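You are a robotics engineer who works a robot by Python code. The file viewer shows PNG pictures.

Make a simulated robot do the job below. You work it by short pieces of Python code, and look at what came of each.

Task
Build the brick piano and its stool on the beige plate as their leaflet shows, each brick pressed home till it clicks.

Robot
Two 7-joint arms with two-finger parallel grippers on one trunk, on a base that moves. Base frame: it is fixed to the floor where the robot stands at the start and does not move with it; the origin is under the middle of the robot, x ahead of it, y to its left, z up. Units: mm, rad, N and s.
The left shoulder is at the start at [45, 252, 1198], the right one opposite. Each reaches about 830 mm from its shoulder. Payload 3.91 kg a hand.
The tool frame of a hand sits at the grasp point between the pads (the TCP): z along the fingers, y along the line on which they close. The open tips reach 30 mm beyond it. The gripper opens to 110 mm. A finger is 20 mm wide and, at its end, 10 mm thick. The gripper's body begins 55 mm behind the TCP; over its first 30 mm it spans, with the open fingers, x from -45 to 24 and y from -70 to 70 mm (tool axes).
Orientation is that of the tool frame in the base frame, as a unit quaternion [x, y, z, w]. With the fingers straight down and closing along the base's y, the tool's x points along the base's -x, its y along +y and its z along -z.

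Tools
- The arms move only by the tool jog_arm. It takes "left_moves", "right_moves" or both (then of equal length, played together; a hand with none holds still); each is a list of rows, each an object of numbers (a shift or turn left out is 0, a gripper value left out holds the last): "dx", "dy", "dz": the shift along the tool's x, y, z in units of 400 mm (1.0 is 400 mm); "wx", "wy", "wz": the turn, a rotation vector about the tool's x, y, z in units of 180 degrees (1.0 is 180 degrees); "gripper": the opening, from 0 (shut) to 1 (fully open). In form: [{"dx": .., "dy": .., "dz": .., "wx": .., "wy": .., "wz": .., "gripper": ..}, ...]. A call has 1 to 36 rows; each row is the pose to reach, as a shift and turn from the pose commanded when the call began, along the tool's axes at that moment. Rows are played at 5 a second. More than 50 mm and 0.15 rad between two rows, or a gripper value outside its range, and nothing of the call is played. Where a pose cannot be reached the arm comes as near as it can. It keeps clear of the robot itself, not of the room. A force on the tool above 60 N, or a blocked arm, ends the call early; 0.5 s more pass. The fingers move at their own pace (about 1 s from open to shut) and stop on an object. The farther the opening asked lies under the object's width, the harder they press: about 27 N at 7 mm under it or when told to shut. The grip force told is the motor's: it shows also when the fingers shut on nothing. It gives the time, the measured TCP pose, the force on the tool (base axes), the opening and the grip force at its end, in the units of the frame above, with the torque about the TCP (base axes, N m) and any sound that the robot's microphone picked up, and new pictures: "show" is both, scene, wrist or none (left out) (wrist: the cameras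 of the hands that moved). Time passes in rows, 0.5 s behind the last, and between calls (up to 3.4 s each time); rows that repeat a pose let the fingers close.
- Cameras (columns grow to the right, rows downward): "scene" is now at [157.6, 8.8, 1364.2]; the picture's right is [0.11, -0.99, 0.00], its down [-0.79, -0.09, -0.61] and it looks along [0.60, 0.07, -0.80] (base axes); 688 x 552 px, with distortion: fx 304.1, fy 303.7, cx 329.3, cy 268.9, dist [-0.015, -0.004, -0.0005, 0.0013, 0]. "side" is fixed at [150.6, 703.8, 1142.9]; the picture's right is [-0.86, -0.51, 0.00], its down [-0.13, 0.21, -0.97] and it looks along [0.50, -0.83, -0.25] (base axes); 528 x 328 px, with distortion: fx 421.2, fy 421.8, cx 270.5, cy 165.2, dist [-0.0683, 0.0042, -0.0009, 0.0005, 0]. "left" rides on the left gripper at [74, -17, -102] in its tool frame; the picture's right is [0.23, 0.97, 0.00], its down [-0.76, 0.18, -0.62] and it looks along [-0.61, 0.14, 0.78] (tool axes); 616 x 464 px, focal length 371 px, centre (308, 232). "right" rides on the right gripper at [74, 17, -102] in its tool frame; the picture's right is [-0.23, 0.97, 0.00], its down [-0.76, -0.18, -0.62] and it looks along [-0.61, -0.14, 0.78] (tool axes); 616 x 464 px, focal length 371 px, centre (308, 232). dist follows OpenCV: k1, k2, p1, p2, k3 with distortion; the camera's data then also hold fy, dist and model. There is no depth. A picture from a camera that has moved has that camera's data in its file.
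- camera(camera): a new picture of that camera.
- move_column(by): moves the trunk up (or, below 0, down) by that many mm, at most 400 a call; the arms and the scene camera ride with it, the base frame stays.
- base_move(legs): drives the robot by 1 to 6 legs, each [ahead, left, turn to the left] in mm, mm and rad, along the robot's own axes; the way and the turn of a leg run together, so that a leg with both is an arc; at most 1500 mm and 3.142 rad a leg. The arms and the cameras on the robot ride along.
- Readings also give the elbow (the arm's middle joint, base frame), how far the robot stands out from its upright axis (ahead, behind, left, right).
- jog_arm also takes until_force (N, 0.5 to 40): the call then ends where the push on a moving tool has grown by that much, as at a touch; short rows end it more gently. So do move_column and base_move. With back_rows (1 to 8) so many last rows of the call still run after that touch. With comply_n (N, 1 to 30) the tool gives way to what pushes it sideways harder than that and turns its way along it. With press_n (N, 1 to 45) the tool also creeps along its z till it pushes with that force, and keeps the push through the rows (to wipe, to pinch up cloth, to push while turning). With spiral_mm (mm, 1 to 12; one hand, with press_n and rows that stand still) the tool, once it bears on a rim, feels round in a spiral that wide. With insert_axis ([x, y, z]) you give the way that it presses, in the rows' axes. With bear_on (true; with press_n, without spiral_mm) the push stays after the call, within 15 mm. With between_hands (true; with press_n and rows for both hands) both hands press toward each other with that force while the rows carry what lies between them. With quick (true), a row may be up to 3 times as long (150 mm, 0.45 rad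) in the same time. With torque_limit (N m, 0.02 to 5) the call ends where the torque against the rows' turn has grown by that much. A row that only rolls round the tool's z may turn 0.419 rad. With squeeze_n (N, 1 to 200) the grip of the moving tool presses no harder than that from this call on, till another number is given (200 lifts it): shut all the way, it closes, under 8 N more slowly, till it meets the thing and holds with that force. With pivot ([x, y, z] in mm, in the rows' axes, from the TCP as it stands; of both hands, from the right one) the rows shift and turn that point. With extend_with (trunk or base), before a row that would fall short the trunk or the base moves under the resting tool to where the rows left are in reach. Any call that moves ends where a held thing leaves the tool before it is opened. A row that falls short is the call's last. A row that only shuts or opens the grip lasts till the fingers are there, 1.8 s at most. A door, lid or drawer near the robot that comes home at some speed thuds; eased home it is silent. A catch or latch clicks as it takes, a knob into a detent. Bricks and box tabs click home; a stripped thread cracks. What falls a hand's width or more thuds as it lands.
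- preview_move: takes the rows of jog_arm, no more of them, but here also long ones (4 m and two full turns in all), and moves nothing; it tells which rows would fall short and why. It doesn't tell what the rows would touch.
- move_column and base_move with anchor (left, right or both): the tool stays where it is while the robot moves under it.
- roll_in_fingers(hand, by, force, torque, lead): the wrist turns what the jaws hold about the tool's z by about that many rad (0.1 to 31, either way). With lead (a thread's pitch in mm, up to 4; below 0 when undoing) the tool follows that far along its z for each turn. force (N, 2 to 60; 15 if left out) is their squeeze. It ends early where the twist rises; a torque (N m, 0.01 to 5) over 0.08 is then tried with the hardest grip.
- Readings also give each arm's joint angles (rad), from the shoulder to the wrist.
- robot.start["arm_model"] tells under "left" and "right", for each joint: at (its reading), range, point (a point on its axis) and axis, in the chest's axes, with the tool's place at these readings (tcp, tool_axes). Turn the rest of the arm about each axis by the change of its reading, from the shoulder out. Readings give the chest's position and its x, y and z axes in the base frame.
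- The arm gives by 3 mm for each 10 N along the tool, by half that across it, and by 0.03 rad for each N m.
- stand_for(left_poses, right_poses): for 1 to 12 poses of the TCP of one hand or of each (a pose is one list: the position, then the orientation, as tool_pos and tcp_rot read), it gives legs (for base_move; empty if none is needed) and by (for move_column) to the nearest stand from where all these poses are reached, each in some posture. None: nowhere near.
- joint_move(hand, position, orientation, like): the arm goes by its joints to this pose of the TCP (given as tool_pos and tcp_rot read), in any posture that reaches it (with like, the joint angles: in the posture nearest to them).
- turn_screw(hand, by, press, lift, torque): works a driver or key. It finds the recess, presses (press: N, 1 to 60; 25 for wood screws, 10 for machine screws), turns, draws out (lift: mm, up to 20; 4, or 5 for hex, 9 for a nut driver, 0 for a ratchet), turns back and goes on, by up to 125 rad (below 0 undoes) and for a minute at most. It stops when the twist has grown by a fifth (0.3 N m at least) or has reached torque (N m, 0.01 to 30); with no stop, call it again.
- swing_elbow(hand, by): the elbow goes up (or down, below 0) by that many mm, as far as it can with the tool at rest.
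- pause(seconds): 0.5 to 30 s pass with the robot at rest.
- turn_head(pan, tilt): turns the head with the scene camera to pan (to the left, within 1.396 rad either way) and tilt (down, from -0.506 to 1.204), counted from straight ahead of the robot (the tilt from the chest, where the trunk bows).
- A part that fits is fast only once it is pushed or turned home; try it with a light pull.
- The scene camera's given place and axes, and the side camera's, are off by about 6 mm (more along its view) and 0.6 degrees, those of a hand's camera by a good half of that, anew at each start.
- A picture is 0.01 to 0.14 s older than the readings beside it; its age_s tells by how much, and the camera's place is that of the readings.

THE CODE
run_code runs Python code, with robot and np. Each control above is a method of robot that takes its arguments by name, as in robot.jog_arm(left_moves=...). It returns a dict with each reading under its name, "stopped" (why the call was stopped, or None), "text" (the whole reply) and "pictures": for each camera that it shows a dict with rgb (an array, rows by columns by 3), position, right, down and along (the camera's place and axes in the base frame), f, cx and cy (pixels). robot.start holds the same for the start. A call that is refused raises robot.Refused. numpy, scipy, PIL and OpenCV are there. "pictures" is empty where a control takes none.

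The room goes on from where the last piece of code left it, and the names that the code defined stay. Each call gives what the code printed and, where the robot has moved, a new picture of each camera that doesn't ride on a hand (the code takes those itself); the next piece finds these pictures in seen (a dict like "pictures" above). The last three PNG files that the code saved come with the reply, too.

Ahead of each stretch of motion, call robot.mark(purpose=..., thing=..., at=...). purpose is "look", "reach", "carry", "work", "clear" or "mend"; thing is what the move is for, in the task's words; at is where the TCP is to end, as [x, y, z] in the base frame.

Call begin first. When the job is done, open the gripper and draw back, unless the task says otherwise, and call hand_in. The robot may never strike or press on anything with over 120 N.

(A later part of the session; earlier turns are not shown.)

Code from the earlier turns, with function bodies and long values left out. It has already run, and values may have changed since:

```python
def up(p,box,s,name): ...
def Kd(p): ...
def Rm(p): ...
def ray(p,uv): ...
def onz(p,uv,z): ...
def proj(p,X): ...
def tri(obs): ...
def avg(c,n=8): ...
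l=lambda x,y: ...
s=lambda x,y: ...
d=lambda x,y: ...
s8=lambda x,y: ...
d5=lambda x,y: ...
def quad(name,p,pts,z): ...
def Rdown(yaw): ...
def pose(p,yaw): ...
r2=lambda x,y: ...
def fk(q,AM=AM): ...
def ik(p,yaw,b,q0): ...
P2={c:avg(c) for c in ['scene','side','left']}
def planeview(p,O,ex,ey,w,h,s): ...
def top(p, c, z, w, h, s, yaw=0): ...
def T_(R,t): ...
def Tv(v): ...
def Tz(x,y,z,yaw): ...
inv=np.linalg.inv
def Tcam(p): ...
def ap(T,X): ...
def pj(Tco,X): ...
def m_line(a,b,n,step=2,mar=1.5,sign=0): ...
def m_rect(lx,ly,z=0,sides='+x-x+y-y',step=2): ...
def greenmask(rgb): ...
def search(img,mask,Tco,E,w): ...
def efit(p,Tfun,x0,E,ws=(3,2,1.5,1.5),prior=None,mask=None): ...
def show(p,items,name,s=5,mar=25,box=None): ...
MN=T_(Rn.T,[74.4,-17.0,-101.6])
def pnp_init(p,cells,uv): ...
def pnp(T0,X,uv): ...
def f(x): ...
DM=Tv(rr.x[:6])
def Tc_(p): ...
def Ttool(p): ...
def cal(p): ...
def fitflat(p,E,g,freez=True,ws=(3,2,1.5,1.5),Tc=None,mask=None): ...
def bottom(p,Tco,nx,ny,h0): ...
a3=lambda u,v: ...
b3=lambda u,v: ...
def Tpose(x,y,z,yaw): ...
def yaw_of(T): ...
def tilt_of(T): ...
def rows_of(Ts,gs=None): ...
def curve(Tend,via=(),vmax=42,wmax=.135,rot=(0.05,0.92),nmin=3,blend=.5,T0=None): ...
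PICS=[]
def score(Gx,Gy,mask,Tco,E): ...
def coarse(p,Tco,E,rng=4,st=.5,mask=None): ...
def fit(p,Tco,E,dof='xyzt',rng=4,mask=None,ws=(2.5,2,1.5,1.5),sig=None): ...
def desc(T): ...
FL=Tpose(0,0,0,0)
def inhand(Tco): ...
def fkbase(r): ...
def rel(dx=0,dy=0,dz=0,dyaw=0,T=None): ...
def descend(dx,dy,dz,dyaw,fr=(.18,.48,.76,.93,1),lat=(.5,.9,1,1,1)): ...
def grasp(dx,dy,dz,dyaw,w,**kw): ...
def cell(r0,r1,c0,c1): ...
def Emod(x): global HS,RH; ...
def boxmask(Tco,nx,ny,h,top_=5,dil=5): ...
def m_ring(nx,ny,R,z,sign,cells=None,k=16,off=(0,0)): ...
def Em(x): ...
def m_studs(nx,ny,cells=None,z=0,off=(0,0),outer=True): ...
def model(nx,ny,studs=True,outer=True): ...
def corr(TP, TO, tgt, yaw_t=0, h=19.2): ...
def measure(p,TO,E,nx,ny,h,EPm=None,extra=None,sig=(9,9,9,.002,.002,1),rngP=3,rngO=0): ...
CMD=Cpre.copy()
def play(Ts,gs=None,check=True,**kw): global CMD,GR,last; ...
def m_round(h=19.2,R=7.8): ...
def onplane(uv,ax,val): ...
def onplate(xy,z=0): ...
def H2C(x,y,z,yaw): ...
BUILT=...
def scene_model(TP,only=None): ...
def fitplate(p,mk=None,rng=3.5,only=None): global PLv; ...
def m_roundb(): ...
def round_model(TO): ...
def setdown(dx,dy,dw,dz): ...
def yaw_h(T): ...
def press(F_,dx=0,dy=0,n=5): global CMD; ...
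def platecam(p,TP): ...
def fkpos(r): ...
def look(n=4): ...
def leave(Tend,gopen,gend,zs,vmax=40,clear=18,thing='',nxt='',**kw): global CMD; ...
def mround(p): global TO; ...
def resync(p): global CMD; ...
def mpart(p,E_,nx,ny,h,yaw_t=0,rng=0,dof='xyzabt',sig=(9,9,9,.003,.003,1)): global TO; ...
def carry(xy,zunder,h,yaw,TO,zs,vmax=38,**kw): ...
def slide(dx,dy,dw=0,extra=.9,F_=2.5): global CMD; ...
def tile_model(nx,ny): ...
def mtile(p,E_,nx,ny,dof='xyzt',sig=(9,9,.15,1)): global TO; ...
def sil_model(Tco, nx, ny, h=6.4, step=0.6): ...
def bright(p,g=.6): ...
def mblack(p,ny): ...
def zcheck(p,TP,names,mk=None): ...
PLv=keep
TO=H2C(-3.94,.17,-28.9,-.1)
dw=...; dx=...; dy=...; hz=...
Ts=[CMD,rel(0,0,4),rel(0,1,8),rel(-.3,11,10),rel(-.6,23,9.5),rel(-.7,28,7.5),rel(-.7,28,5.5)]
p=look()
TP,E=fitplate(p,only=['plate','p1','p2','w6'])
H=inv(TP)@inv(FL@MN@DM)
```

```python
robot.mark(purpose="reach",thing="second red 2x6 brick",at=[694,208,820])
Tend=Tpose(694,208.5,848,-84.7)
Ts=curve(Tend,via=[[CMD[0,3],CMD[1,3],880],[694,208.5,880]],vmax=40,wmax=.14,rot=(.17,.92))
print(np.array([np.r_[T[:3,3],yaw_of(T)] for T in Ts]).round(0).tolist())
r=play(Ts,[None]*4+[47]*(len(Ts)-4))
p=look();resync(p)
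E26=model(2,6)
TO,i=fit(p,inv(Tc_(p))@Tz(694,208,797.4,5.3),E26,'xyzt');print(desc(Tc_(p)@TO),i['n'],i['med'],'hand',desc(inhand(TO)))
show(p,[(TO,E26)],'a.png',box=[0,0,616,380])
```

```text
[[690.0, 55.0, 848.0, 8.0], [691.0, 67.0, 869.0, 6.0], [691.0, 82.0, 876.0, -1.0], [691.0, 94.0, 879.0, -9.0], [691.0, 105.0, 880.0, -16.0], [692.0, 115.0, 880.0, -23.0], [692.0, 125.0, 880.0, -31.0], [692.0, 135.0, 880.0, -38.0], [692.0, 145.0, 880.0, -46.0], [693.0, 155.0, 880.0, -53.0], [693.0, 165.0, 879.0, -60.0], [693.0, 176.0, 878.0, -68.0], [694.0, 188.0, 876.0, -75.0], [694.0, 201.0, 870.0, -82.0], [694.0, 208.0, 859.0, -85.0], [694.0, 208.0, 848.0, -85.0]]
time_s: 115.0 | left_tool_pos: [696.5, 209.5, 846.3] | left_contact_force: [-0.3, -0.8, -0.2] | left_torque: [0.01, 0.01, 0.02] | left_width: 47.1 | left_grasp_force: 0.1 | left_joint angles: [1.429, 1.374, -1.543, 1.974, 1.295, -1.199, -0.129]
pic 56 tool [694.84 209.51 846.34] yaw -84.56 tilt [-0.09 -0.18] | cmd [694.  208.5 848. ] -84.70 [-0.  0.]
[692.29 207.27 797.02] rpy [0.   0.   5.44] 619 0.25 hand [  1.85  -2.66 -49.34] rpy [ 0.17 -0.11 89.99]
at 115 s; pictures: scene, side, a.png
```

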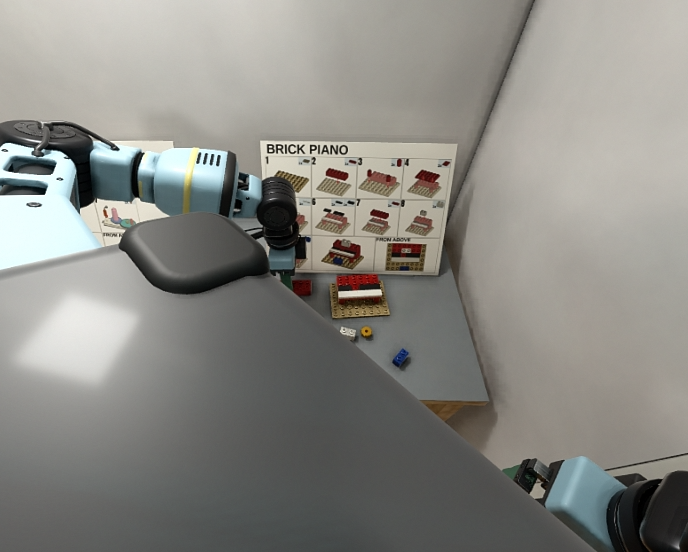

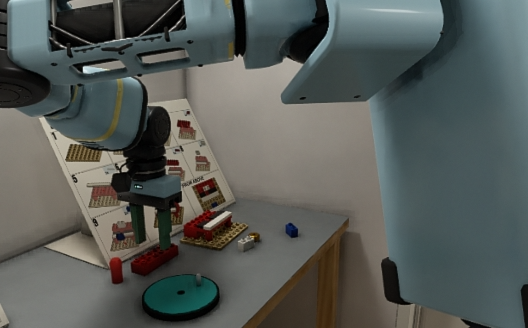

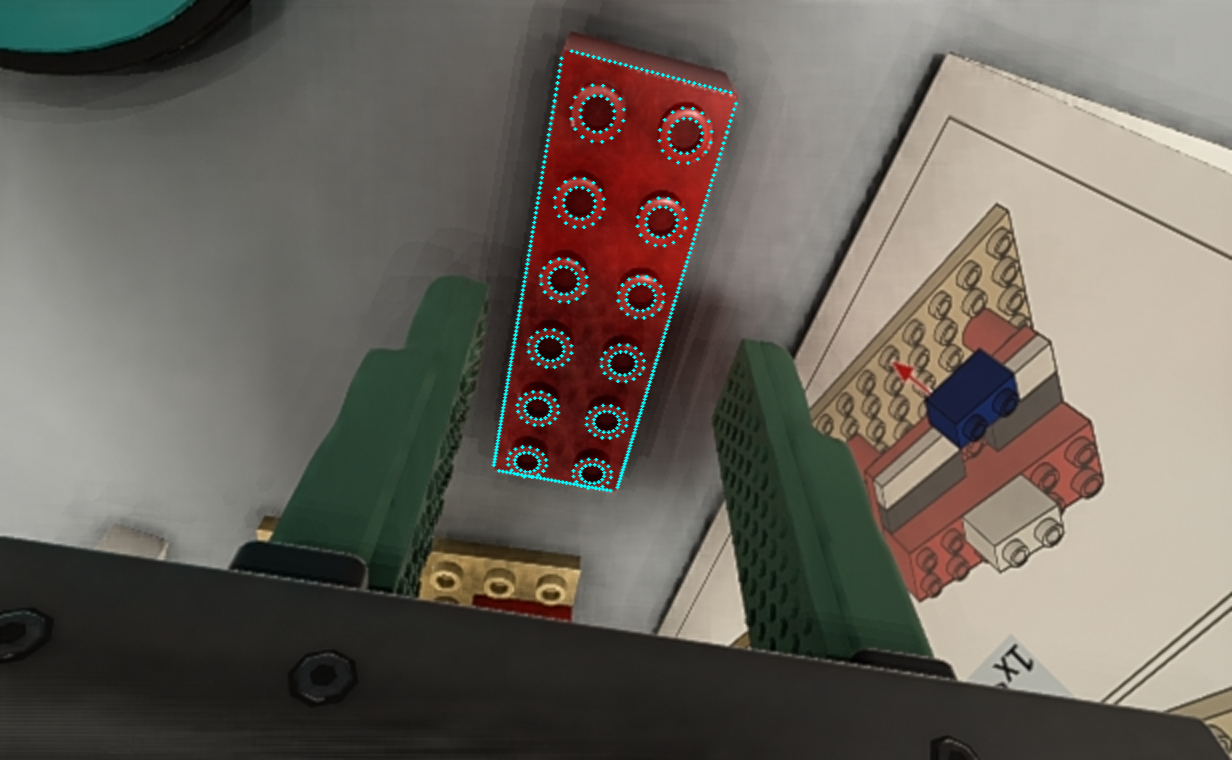

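```python
h=inhand(TO)[:3,3]
r=grasp(h[0]-.4,h[1],h[2]+23,0,31.6)
p=look()
TO,i=fit(p,H2C(0,0,-23,90),E26,'xyzabt',rng=2.5,sig=[9,9,9,.003,.003,1]);print(desc(inhand(TO)),i['n'],i['med'])
assert 29<r['left_width']<33 and abs(inhand(TO)[2,3]+23)<1.6
tgt=cell(0,1,1,6);tg=onplate(tgt)
robot.mark(purpose="carry",thing="second red 2x6 brick",at=[tg[0],tg[1],852])
r=carry(tgt+[1.2,0],25.6+9.5,19.2,PLv[3]-90-(yaw_h(TO)-90),TO,888)
p=look();TP,E,(dx,dy,dw,hz)=mpart(p,E26,2,6,19.2)
show(p,[(TO,E26),(TP,E)],'a.png',box=[60,0,476,300])
```

```text
time_s: 116.8 | left_tool_pos: [692.8, 205.6, 819.0] | left_contact_force: [-0.5, -0.1, 0.1] | left_mean force: [-0.17, -0.08, -0.4] | left_torque: [0.02, 0.02, 0.0] | left_width: 30.5 | left_grasp_force: 22.7 | left_joint angles: [1.381, 1.333, -1.56, 1.936, 1.255, -1.147, -0.112]
pic 57 tool [691.25 205.7  819.87] yaw -84.54 tilt [-0.05 -0.13] | cmd [691.76 207.72 819.01] -84.70 [-0.  0.]
[ -0.81   0.04 -22.43] rpy [ 0.13  0.07 89.94] 561 0.26
time_s: 119.1 | left_tool_pos: [712.7, 51.5, 860.8] | left_contact_force: [-0.5, 0.9, 0.4] | left_torque: [0.01, -0.04, -0.02] | left_width: 30.5 | left_grasp_force: 23.0 | left_joint angles: [1.557, 0.941, -1.524, 1.696, 1.328, -1.354, 0.047]
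pic 58 tool [711.96  52.7  861.08] yaw -81.60 tilt [-0.08 -0.29] | cmd [711.65  53.35 860.03] -81.28 [0. 0.]
plate [677.8   46.53 784.17] rpy [ 0.03 -0.17  8.35] 670 0.19
in hand [ -0.75   0.06 -22.52] rpy [ 0.13  0.16 89.97] 542 0.23 | on plate [34.88  1.81 54.28] rpy [-0.17  0.46  0.02]
underside [34.72  1.75 35.08] err [2.72 1.75] dyaw -0.02
at 119 s; pictures: scene, side, a.png
```

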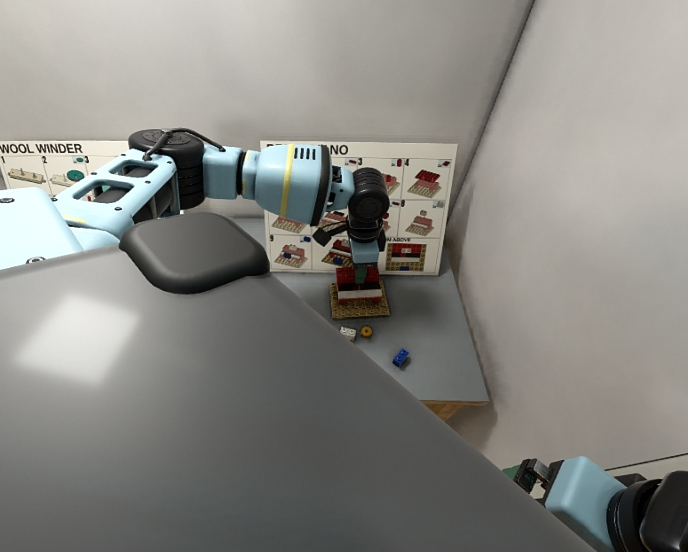

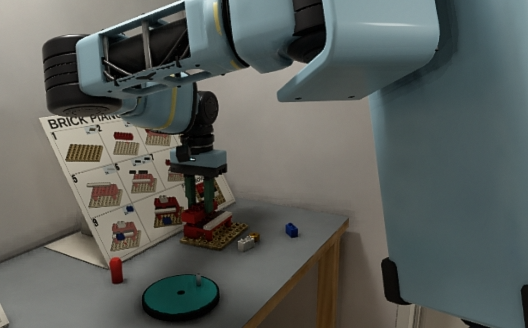

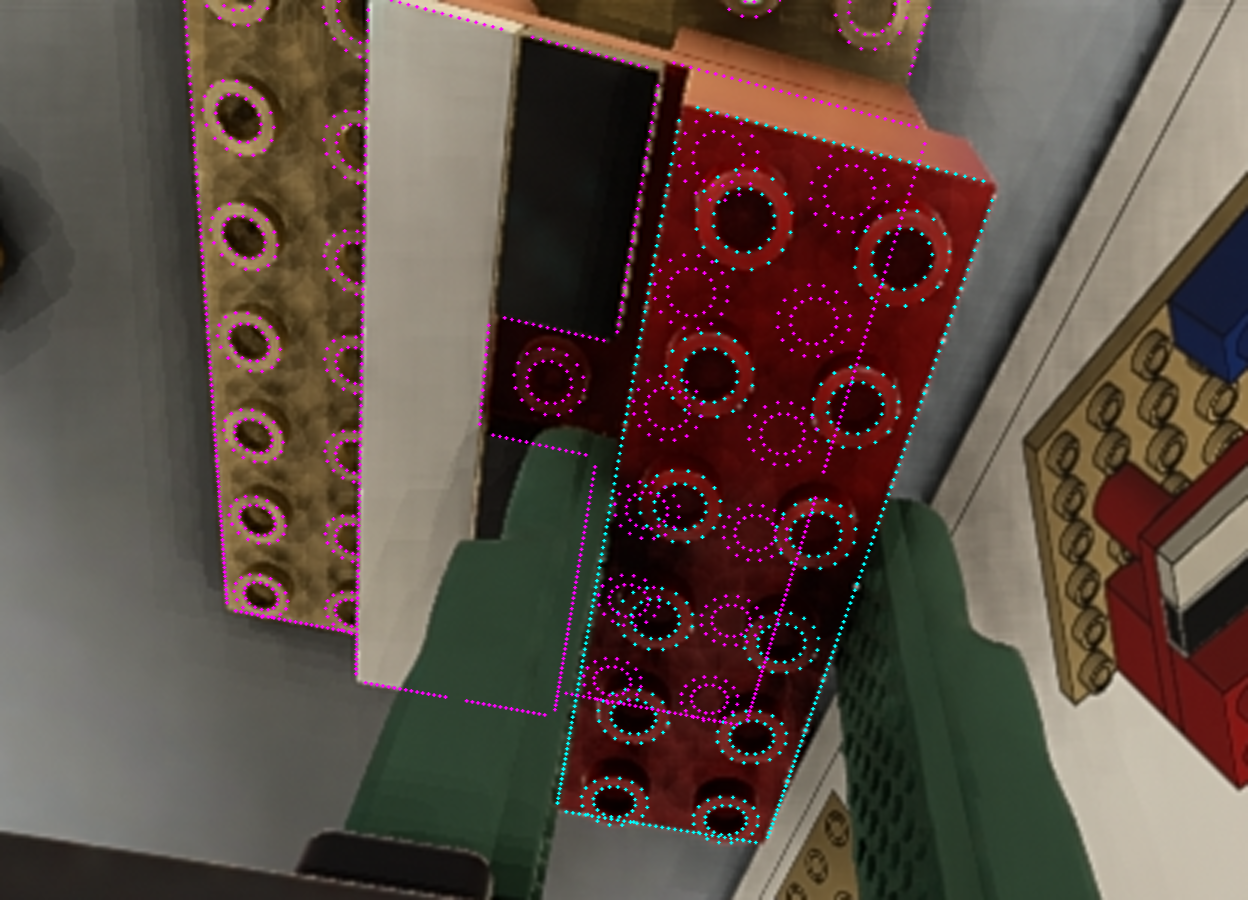

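```python
robot.mark(purpose="work",thing="second red 2x6 brick",at=[709,51,852])
dz=hz-25.6-2.3
r=play([rel(dx*.6,-.9,-.22*dz),rel(dx*.9,-1.3,-.58*dz),rel(dx*.9,-2.2,-.8*dz),rel(dx*.9,-2.5,-dz)])
p=look();TP,E,(dx,dy,dw,hz)=mpart(p,E26,2,6,19.2)
if not(hz-25.6<3.5 and np.hypot(dx,dy)<.75):
    r=slide(dx,dy,dw)
    p=look();TP,E,(dx,dy,dw,hz)=mpart(p,E26,2,6,19.2)
if hz-25.6<3.5 and np.hypot(dx,dy)<.75 and abs(dw)<.7:
    r=press(32,0,0,5)
    p=look();TP,E,(dx,dy,dw,hz)=mpart(p,E26,2,6,19.2)
show(p,[(TO,E26),(TP,E)],'a.png',box=[60,0,476,300])
```

```text
time_s: 120.3 | left_tool_pos: [711.0, 50.2, 854.5] | left_contact_force: [0.5, 0.9, 2.5] | left_torque: [0.09, -0.02, 0.0] | left_width: 30.5 | left_grasp_force: 22.8 | left_joint angles: [1.546, 0.929, -1.525, 1.689, 1.319, -1.347, 0.056]
pic 59 tool [709.52  49.84 855.49] yaw -81.60 tilt [ 0.03 -0.26] | cmd [709.42  51.42 852.85] -81.28 [0. 0.]
plate [678.    45.88 784.67] rpy [ 0.   -0.25  8.29] 621 0.19
in hand [ -0.77   0.01 -22.49] rpy [ 0.16  0.43 89.91] 542 0.23 | on plate [31.98  0.04 48.19] rpy [-0.1   0.68  0.02]
underside [31.75  0.   28.99] err [-0.25  0.  ] dyaw -0.02
time_s: 121.5 | left_tool_pos: [711.1, 49.4, 850.5] | left_contact_force: [-1.8, 4.0, 28.3] | left_mean force: [-1.04, 3.42, 21.82] | left_torque: [0.13, 0.07, -0.03] | left_width: 30.5 | left_grasp_force: 22.7 | left_joint angles: [1.534, 0.925, -1.524, 1.679, 1.312, -1.335, 0.051]
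pic 60 tool [709.06  48.94 851.99] yaw -81.47 tilt [ 0.11 -0.45] | cmd [709.42  51.42 838.81] -81.28 [0. 0.]
plate [677.44  45.08 785.18] rpy [ 0.08 -0.13  8.39] 615 0.17
in hand [ -0.75   0.03 -21.97] rpy [ 0.7   0.5  89.87] 529 0.22 | on plate [31.99 -0.17 44.77] rpy [ 0.15  0.58 -0.  ]
underside [31.79 -0.12 25.57] err [-0.21 -0.12] dyaw 0.00
at 122 s; pictures: scene, side, a.png
```

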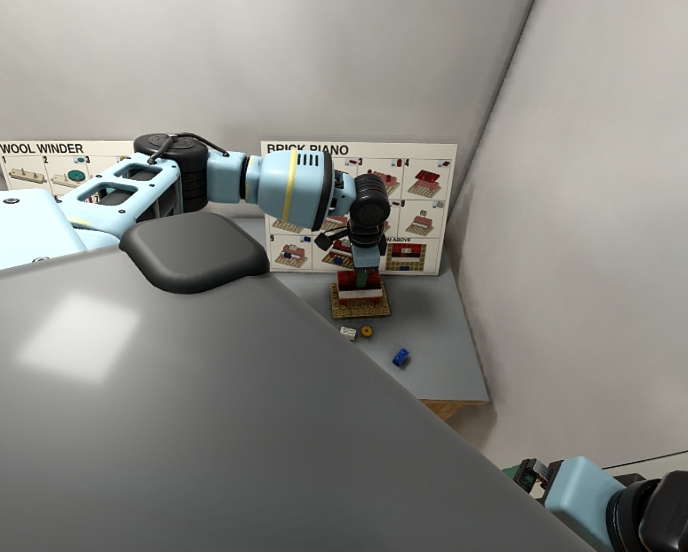

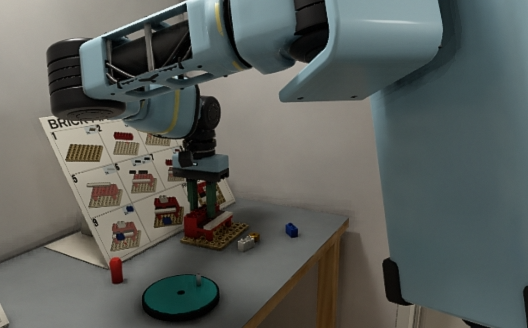

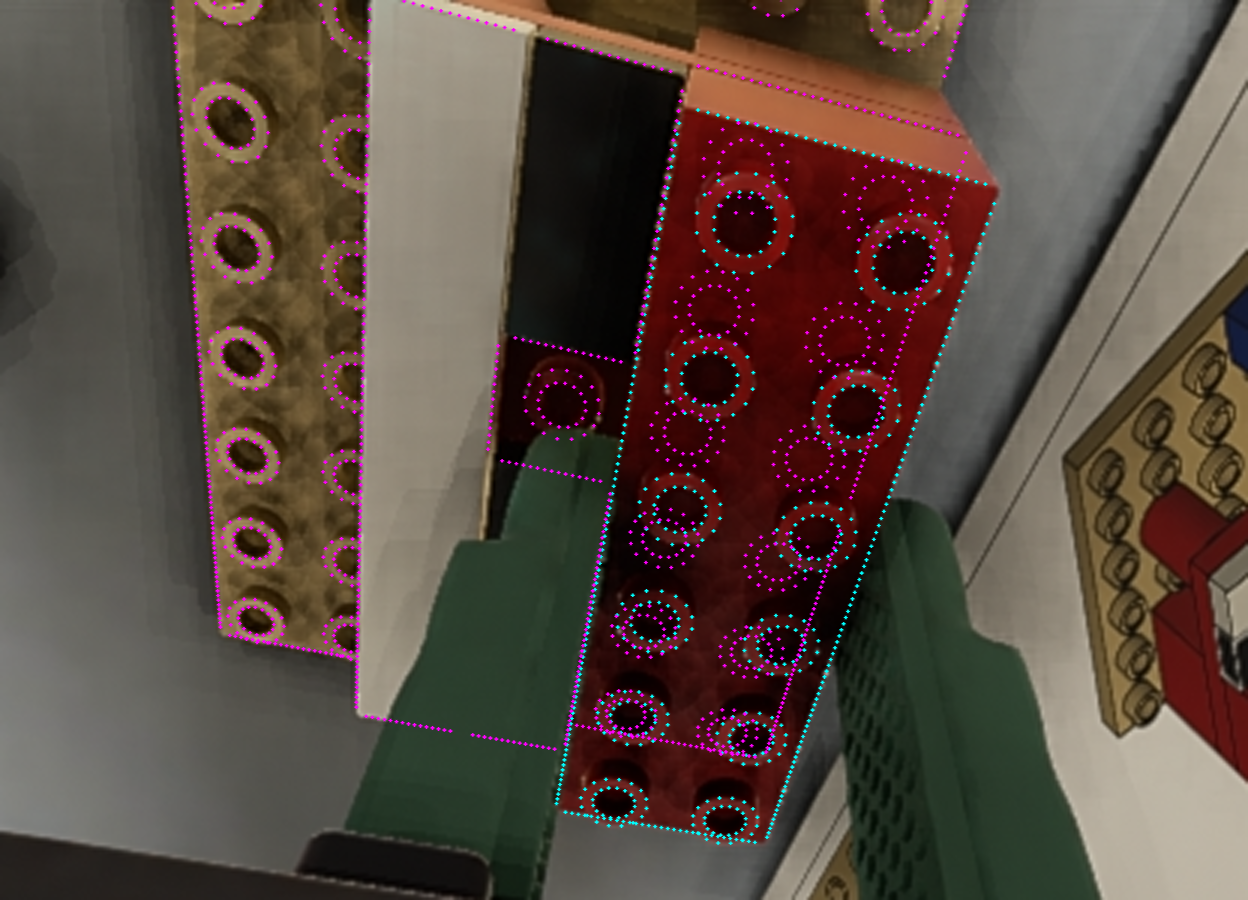

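```python
r=play([CMD]*5,[0]*5,press_n=38);CMD[2,3]=r['left_tool_pos'][2]-.36*r['left_contact_force'][2]-1.5
p=look();TP,E,(dx,dy,dw,hz)=mpart(p,E26,2,6,19.2,rng=1.5)
up(bright(p,.7),(200,0,440,160),5,'a.png')
```

```text
time_s: 122.7 | left_tool_pos: [711.1, 49.2, 847.5] | left_contact_force: [-2.7, 6.8, 38.8] | left_mean force: [-1.97, 5.51, 33.46] | left_torque: [0.1, 0.25, -0.06] | left_width: 30.6 | left_grasp_force: 23.6 | left_joint angles: [1.527, 0.922, -1.52, 1.669, 1.312, -1.328, 0.042] | heard: click
pic 61 tool [710.11  48.92 848.23] yaw -81.52 tilt [-0.09 -0.75] | cmd [709.42  51.42 832.03] -81.28 [0. 0.]
plate [678.33  45.2  784.19] rpy [ 0.02 -0.03  8.36] 588 0.18
in hand [ -1.15   0.03 -19.39] rpy [ 0.69  0.5  89.9 ] 533 0.23 | on plate [31.97 -0.03 44.62] rpy [-0.06  0.74  0.01]
underside [31.73 -0.05 25.43] err [-0.27 -0.05] dyaw -0.01
at 123 s; pictures: scene, side, a.png
```

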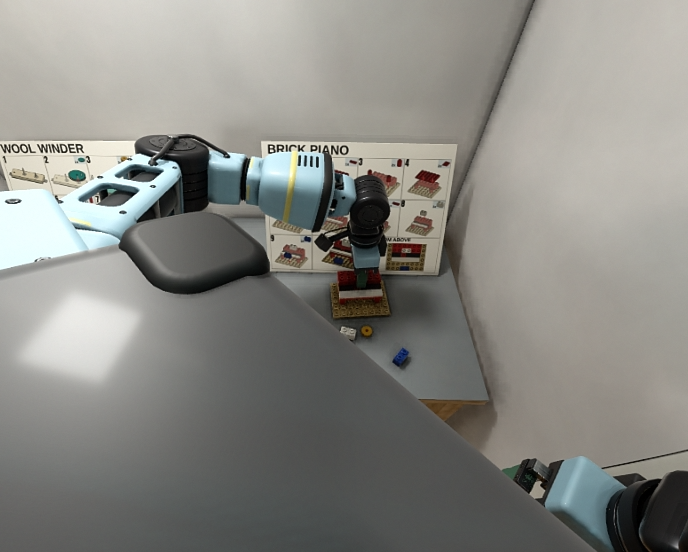

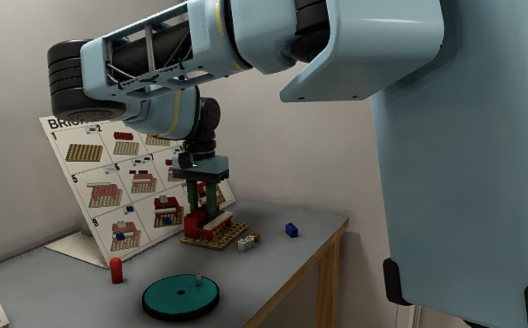

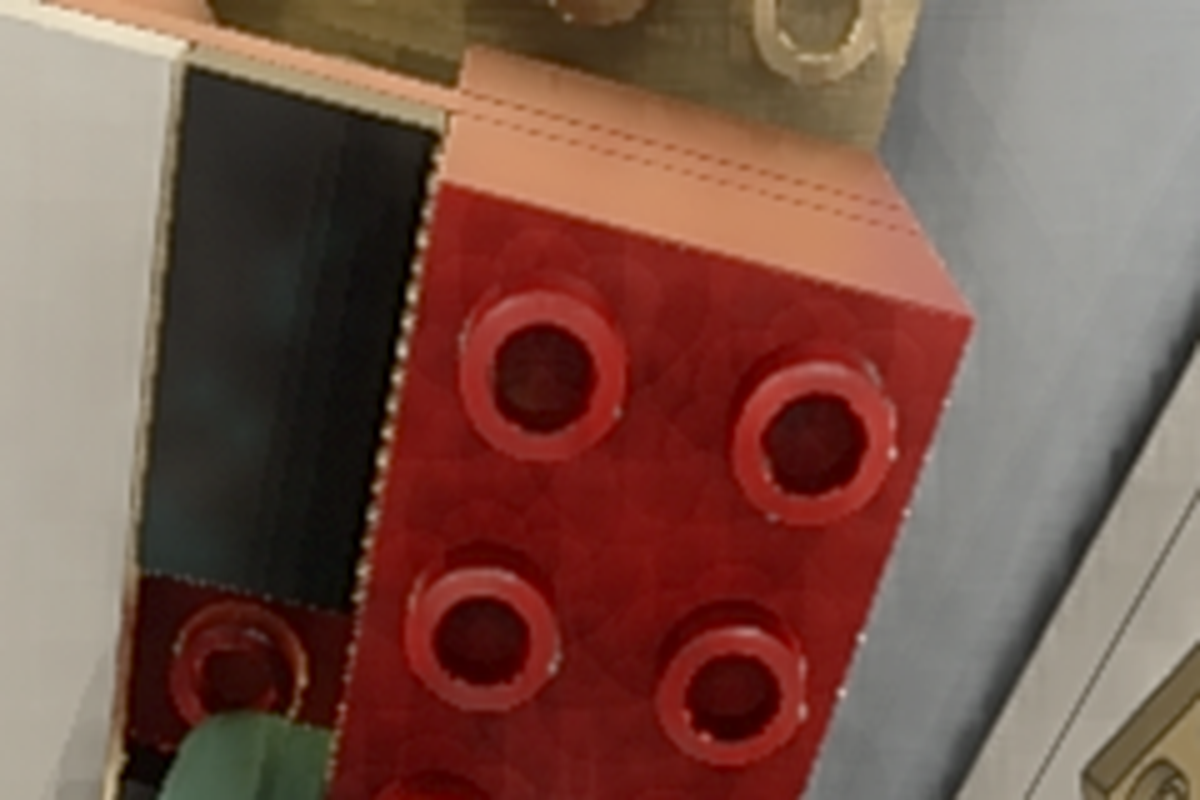

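```python
BUILT.append(dict(n='B',c=cell(0,1,1,6),nx=2,ny=6,z=44.8,h=19.2,studs=True))
for k in (0,):
    q=PICS[12];T,i=fit(q,inv(Tc_(q))@Tz(584,68,797.6,-10.5),model(1,2),'xyt');print(desc(Tc_(q)@T),i['n'],i['med'])
def leave2(Tend,gopen,gend,zs,up0,zclear,vmax=40):
    U=CMD.copy();U[2,3]+=up0;V=CMD.copy();V[2,3]=zclear;M=CMD.copy();M[2,3]=(U[2,3]*.6+zclear*.4)
    a=V[:3,3].copy();a[2]=zs;b=Tend[:3,3].copy();b[2]=zs
    Ts=[M,V]+curve(Tend,via=[a,b],vmax=vmax,rot=(.05,.9),T0=V,wmax=.14);n=len(Ts)
    gs=[gopen]*3+[gend]*(n-3)
    print(np.array([np.r_[T[:3,3],yaw_of(T),g] for T,g in zip(Ts,gs)]).round(0).tolist())
    return play([U,U]+Ts,[None,gopen]+gs)
robot.mark(purpose="reach",thing="white 1x2 brick",at=[584,68,819])
r=leave2(Tpose(584,68,846,-100.5),39,32,884,8.5,872)
p=look();resync(p)
E12s=model(1,2)
TO,i=fit(p,inv(Tc_(p))@Tz(584,68,797.6,-10.5),E12s,'xyt');print(desc(Tc_(p)@TO),i['n'],i['med'],'hand',desc(inhand(TO)))
T2,i=fit(p,TO,E12s,'xyzt',rng=0);print(desc(Tc_(p)@T2),i['n'],i['med'],'hand',desc(inhand(T2)))
show(p,[(TO,E12s)],'a.png',box=[0,0,616,380])
```

```text
[583.9   67.16 797.6 ] rpy [  0.     0.   -10.31] 151 0.21
[[709.0, 51.0, 853.0, -81.0, 39.0], [709.0, 51.0, 872.0, -81.0, 39.0], [702.0, 52.0, 880.0, -82.0, 39.0], [677.0, 56.0, 883.0, -85.0, 32.0], [646.0, 60.0, 884.0, -90.0, 32.0], [615.0, 64.0, 882.0, -96.0, 32.0], [591.0, 67.0, 871.0, -99.0, 32.0], [584.0, 68.0, 855.0, -100.0, 32.0], [584.0, 68.0, 846.0, -100.0, 32.0]]
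time_s: 125.5 | left_tool_pos: [584.3, 67.2, 845.5] | left_contact_force: [1.2, 0.4, -0.3] | left_torque: [0.03, 0.0, 0.02] | left_width: 31.7 | left_grasp_force: 0.1 | left_joint angles: [1.48, 0.969, -1.595, 2.105, 1.154, -1.368, 0.119]
pic 62 tool [584.3   66.85 845.81] yaw -100.75 tilt [-0.01 -0.3 ] | cmd [584.  68. 846.] -100.50 [0. 0.]
[584.22  67.56 797.6 ] rpy [ -0.     0.   -10.49] 125 0.26 hand [ -0.93  -0.25 -48.21] rpy [ 0.29  0.04 90.26]
[584.04  69.65 801.36] rpy [  0.     0.   -10.08] 143 0.33 hand [ -2.93  -0.81 -44.44] rpy [ 0.29  0.04 90.67]
at 126 s; pictures: scene, side, a.png
```

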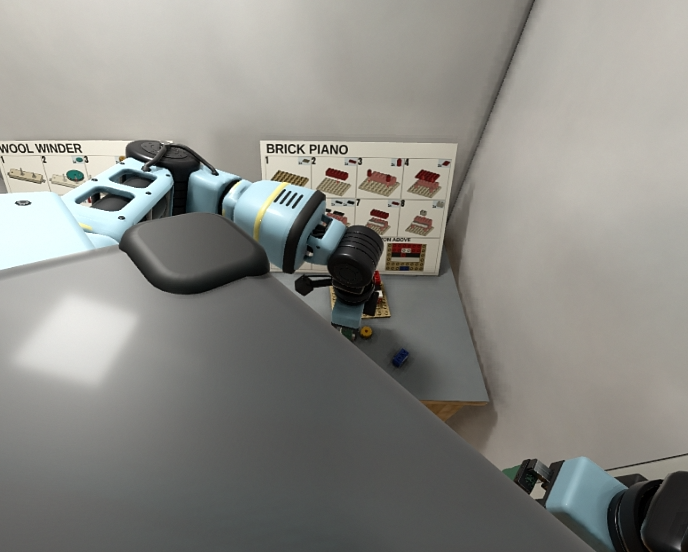

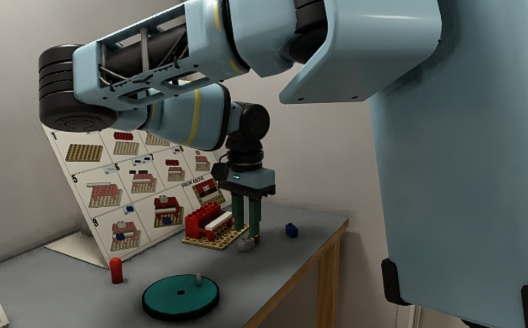

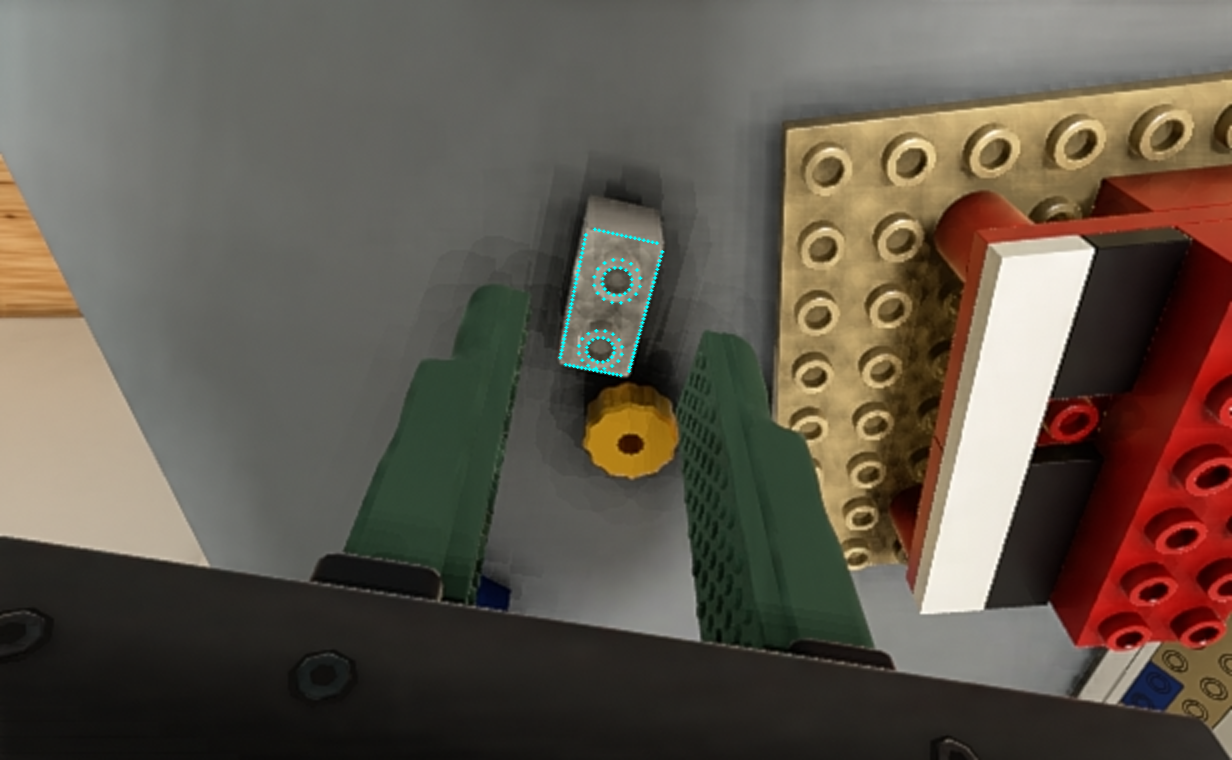

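```python
TP,E=fitplate(p,rng=6);zt=(Tc_(p)@TP)[2,3]
TO,i=fit(p,inv(Tc_(p))@Tz(584.2,67.5,zt+12.8,-10.5),E12s,'xyt');h=inhand(TO)[:3,3];print(h,yaw_h(TO))
r=grasp(h[0],h[1],h[2]+22,yaw_h(TO)-90,15.6)
p=look();TP,E=fitplate(p);zt=(Tc_(p)@TP)[2,3]
TO,i=fit(p,inv(Tc_(p))@Tz(*Ttool(p)[:2,3],zt+12.8,yaw_of(Ttool(p))+90),E12s,'xyt',rng=2.5);print(desc(inhand(TO)),i['n'],i['med'])
show(bright(p,.8),[(TO,E12s)],'b.png',s=6,mar=35)
assert 13<r['left_width']<17 and abs(inhand(TO)[2,3]+22)<1.6 and abs(inhand(TO)[1,3])<.7
tgt=cell(1,1,3,4);tg=onplate(tgt)
robot.mark(purpose="carry",thing="white 1x2 brick",at=[tg[0],tg[1],871])
r=carry(tgt+[-.5,-.5],44.8+7.5,19.2,PLv[3]-90-(yaw_h(TO)-90),TO,902)
p=look();TP,E,(dx,dy,dw,hz)=mpart(p,E12s,1,2,19.2,dof='xyt',sig=None)
show(bright(p,.8),[(TO,E12s),(TP,E)],'a.png',box=[100,0,476,300])
```

```text
plate [674.56  45.03 785.17] rpy [ 0.01 -0.02  8.48] 1187 0.19
[ -1.12  -0.3  -47.83] 90.2788405679869
time_s: 127.2 | left_tool_pos: [585.3, 68.1, 818.9] | left_contact_force: [-0.3, 0.0, -0.7] | left_mean force: [-0.3, -0.58, -0.17] | left_torque: [0.0, 0.02, 0.0] | left_width: 14.6 | left_grasp_force: 24.2 | left_joint angles: [1.433, 0.951, -1.613, 2.061, 1.105, -1.326, 0.12]
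pic 63 tool [584.35  68.   820.02] yaw -100.16 tilt [ 0.11 -0.19] | cmd [583.91  68.98 818.98] -100.22 [0. 0.]
plate [675.07  45.38 785.33] rpy [-0.01 -0.1   8.54] 1004 0.21
[ -0.12   0.07 -21.89] rpy [ 0.17  0.14 89.83] 92 0.31
time_s: 129.2 | left_tool_pos: [700.0, 47.2, 876.6] | left_contact_force: [0.6, 1.0, -0.1] | left_torque: [-0.01, 0.01, 0.01] | left_width: 14.6 | left_grasp_force: 23.7 | left_joint angles: [1.55, 0.939, -1.478, 1.752, 1.325, -1.412, 0.094]
pic 64 tool [698.57  47.08 877.5 ] yaw -81.60 tilt [-0.15  0.06] | cmd [697.73  49.45 876.69] -81.29 [-0.  0.]
plate [674.44  45.25 784.32] rpy [ 0.07 -0.04  8.47] 936 0.21
in hand [ -0.05   0.09 -21.89] rpy [ 0.17  0.14 89.99] 93 0.33 | on plate [24.22 -1.57 71.27] rpy [ 0.18  0.32 -0.07]
underside [24.12 -1.51 52.07] err [ 0.12 -1.51] dyaw 0.07
at 129 s; pictures: scene, side, b.png, a.png
```

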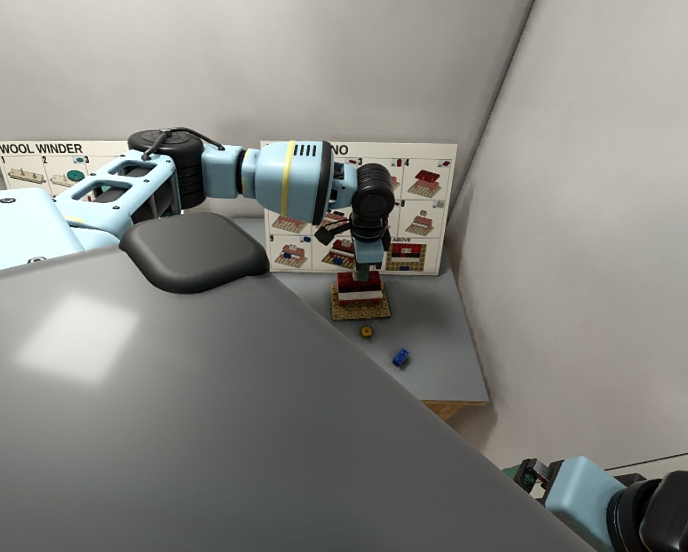

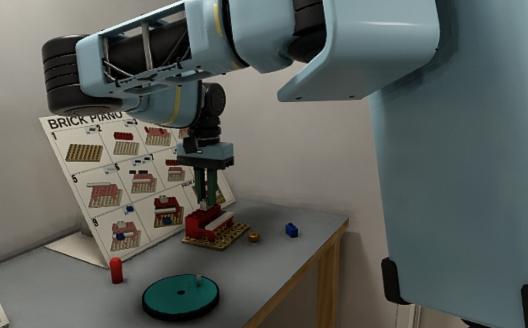

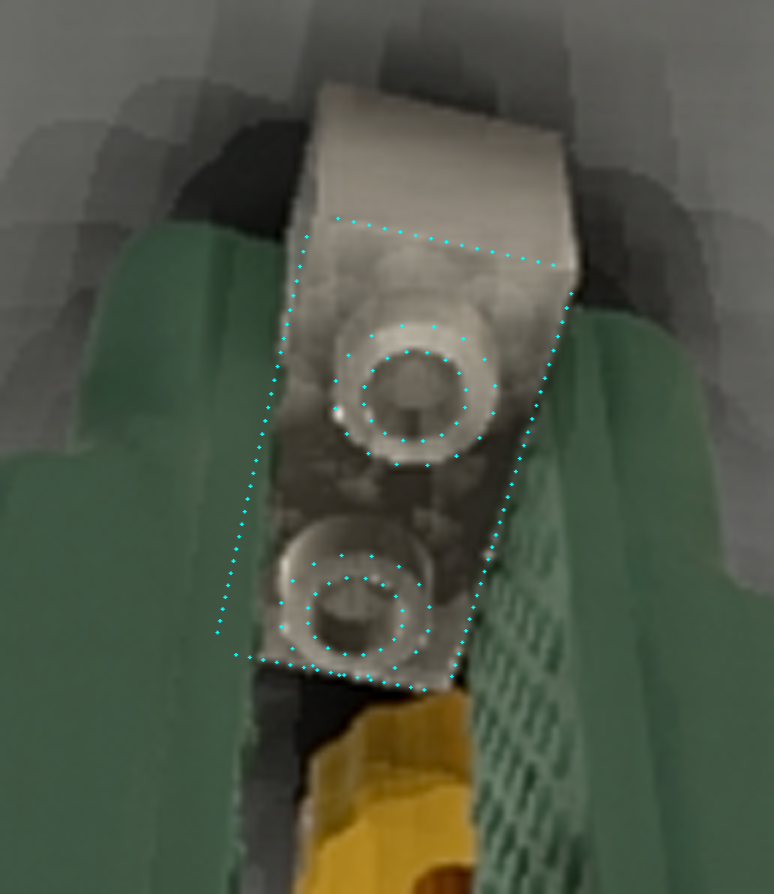

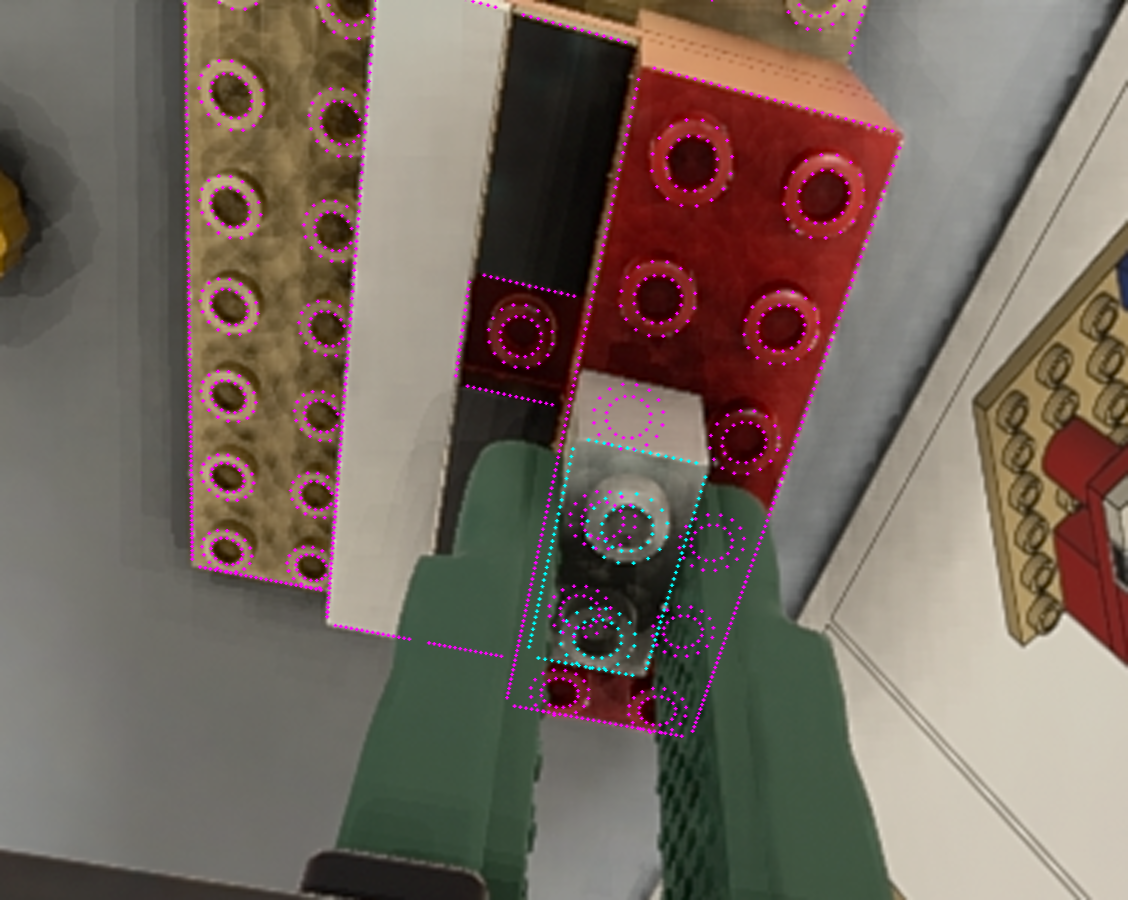

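```python
def place(E_,nx,ny,z0,F_):
    global p,TP,E,dx,dy,dw,hz,r
    r=setdown(dx*.9,dy*.9,dw,hz-z0-2.3)
    p=look();TP,E,(dx,dy,dw,hz)=mpart(p,E_,nx,ny,19.2,dof='xyt',sig=None)
    if not(hz-z0<3.5 and np.hypot(dx,dy)<.75):
        r=slide(dx,dy,dw)
        p=look();TP,E,(dx,dy,dw,hz)=mpart(p,E_,nx,ny,19.2,dof='xyt',sig=None)
    if hz-z0<3.5 and np.hypot(dx,dy)<.75 and abs(dw)<1.2:
        r=press(F_,0,0,5)
        p=look();TP,E,(dx,dy,dw,hz)=mpart(p,E_,nx,ny,19.2,dof='xyt',sig=None)
robot.mark(purpose="work",thing="white 1x2 brick",at=[698,49,870])
place(E12s,1,2,44.8,18)
show(bright(p,.8),[(TO,E12s),(TP,E)],'a.png',box=[160,0,440,280])
```

```text
time_s: 130.1 | left_tool_pos: [698.6, 50.1, 873.8] | left_contact_force: [0.4, 0.9, 4.9] | left_torque: [0.01, -0.01, 0.02] | left_width: 14.6 | left_grasp_force: 24.3 | left_joint angles: [1.543, 0.944, -1.478, 1.756, 1.319, -1.405, 0.105]
pic 65 tool [698.05  49.07 875.38] yaw -81.04 tilt [-0.09 -0.28] | cmd [697.42  50.77 871.72] -81.22 [-0.  0.]
plate [675.25  45.42 784.96] rpy [-0.05 -0.08  8.54] 1003 0.22
in hand [ -0.04   0.07 -21.89] rpy [ 0.17  0.14 90.01] 92 0.29 | on plate [23.2   0.11 68.5 ] rpy [-0.04  0.35  0.43]
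underside [23.08  0.1  49.3 ] err [-0.92  0.1 ] dyaw -0.43
time_s: 130.9 | left_tool_pos: [699.0, 47.9, 873.1] | left_contact_force: [-0.6, 0.2, -0.5] | left_torque: [-0.03, 0.02, -0.02] | left_width: 14.6 | left_grasp_force: 24.5 | left_joint angles: [1.543, 0.944, -1.478, 1.752, 1.319, -1.403, 0.093]
pic 66 tool [699.26  48.77 874.41] yaw -81.43 tilt [-0.06 -0.16] | cmd [699.24  50.85 872.69] -81.64 [-0.  0.]
plate [675.65  45.27 784.85] rpy [-0.01 -0.15  8.49] 983 0.23
in hand [ -0.03   0.09 -21.89] rpy [ 0.17  0.14 89.91] 92 0.29 | on plate [24.09 -0.06 67.61] rpy [ 0.03  0.37 -0.  ]
underside [23.97 -0.05 48.42] err [-0.03 -0.05] dyaw 0.00
at 131 s; pictures: scene, side, a.png
```

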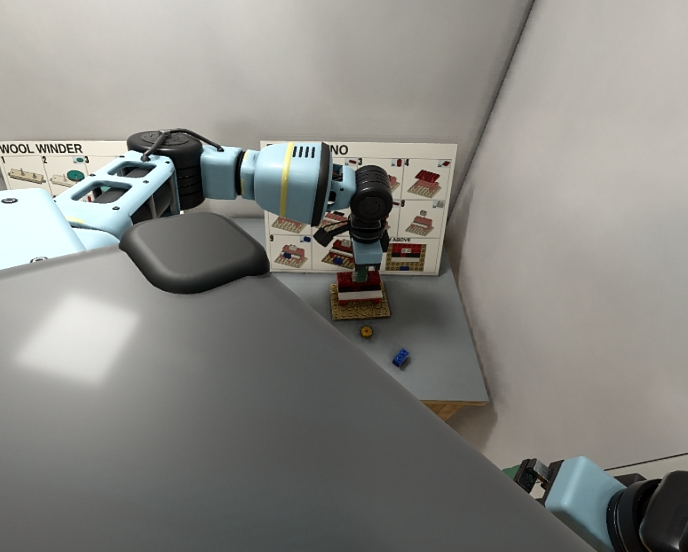

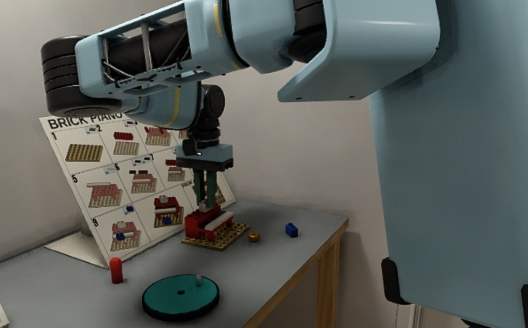

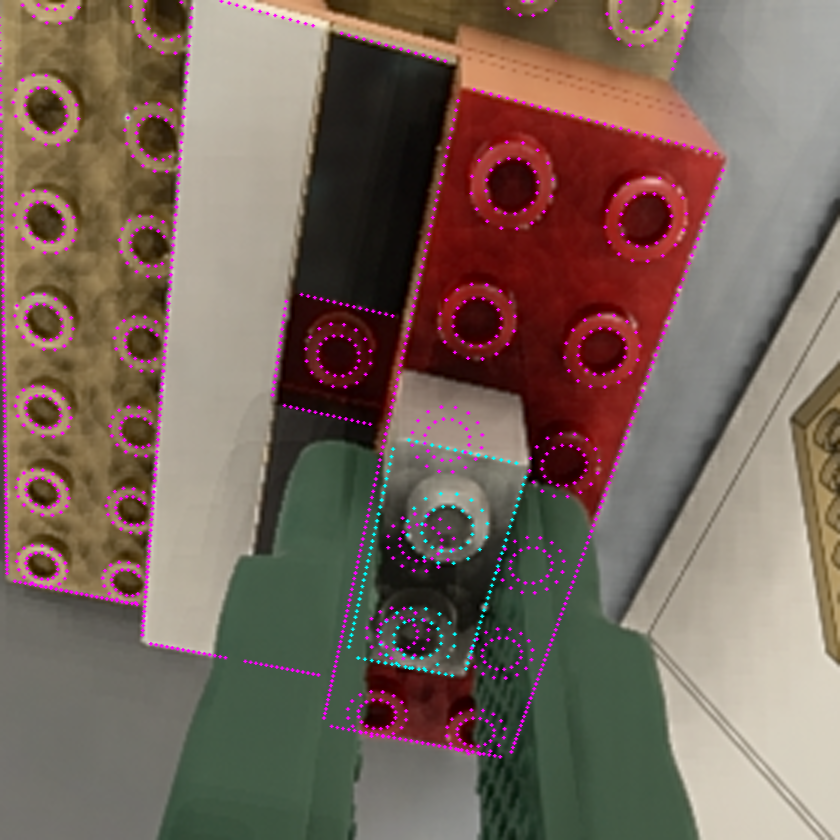

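```python
r=press(19,0,0,5)
p=look();TP,E,(dx,dy,dw,hz)=mpart(p,E12s,1,2,19.2,dof='xyt',sig=None)
show(bright(p,.8),[(TO,E12s),(TP,E)],'a.png',box=[160,0,440,280])
q=P2['left'];T,i=fit(q,inv(Tc_(q))@Tz(541,-39,797.6,51),E12s,'xyt');print(desc(Tc_(q)@T),i['n'],i['med'])
q=PICS[29];T,i=fit(q,inv(Tc_(q))@Tz(541,-39,798.5,51),E12s,'xyt');print(desc(Tc_(q)@T),i['n'],i['med'])
```

```text
time_s: 132.1 | left_tool_pos: [700.9, 49.4, 870.4] | left_contact_force: [-1.7, 5.5, 20.6] | left_mean force: [-1.08, 2.81, 13.73] | left_torque: [0.17, 0.09, 0.0] | left_width: 14.6 | left_grasp_force: 24.3 | left_joint angles: [1.532, 0.939, -1.477, 1.74, 1.312, -1.398, 0.087] | heard: click
pic 67 tool [699.85  48.39 870.08] yaw -81.47 tilt [ 0.04 -0.16] | cmd [699.24  50.85 861.48] -81.64 [-0.  0.]
plate [676.31  44.97 783.91] rpy [ 0.02 -0.11  8.41] 991 0.22
in hand [ -0.03   0.07 -21.89] rpy [ 0.17  0.14 89.87] 92 0.3 | on plate [23.99 -0.07 64.24] rpy [-0.02  0.23 -0.01]
underside [23.91 -0.08 45.04] err [-0.09 -0.08] dyaw 0.01
[540.54 -38.51 797.6 ] rpy [-0.    0.   51.32] 149 0.3
[541.04 -38.66 798.5 ] rpy [ 0.    0.   51.97] 68 0.22
at 132 s; pictures: scene, side, a.png
```

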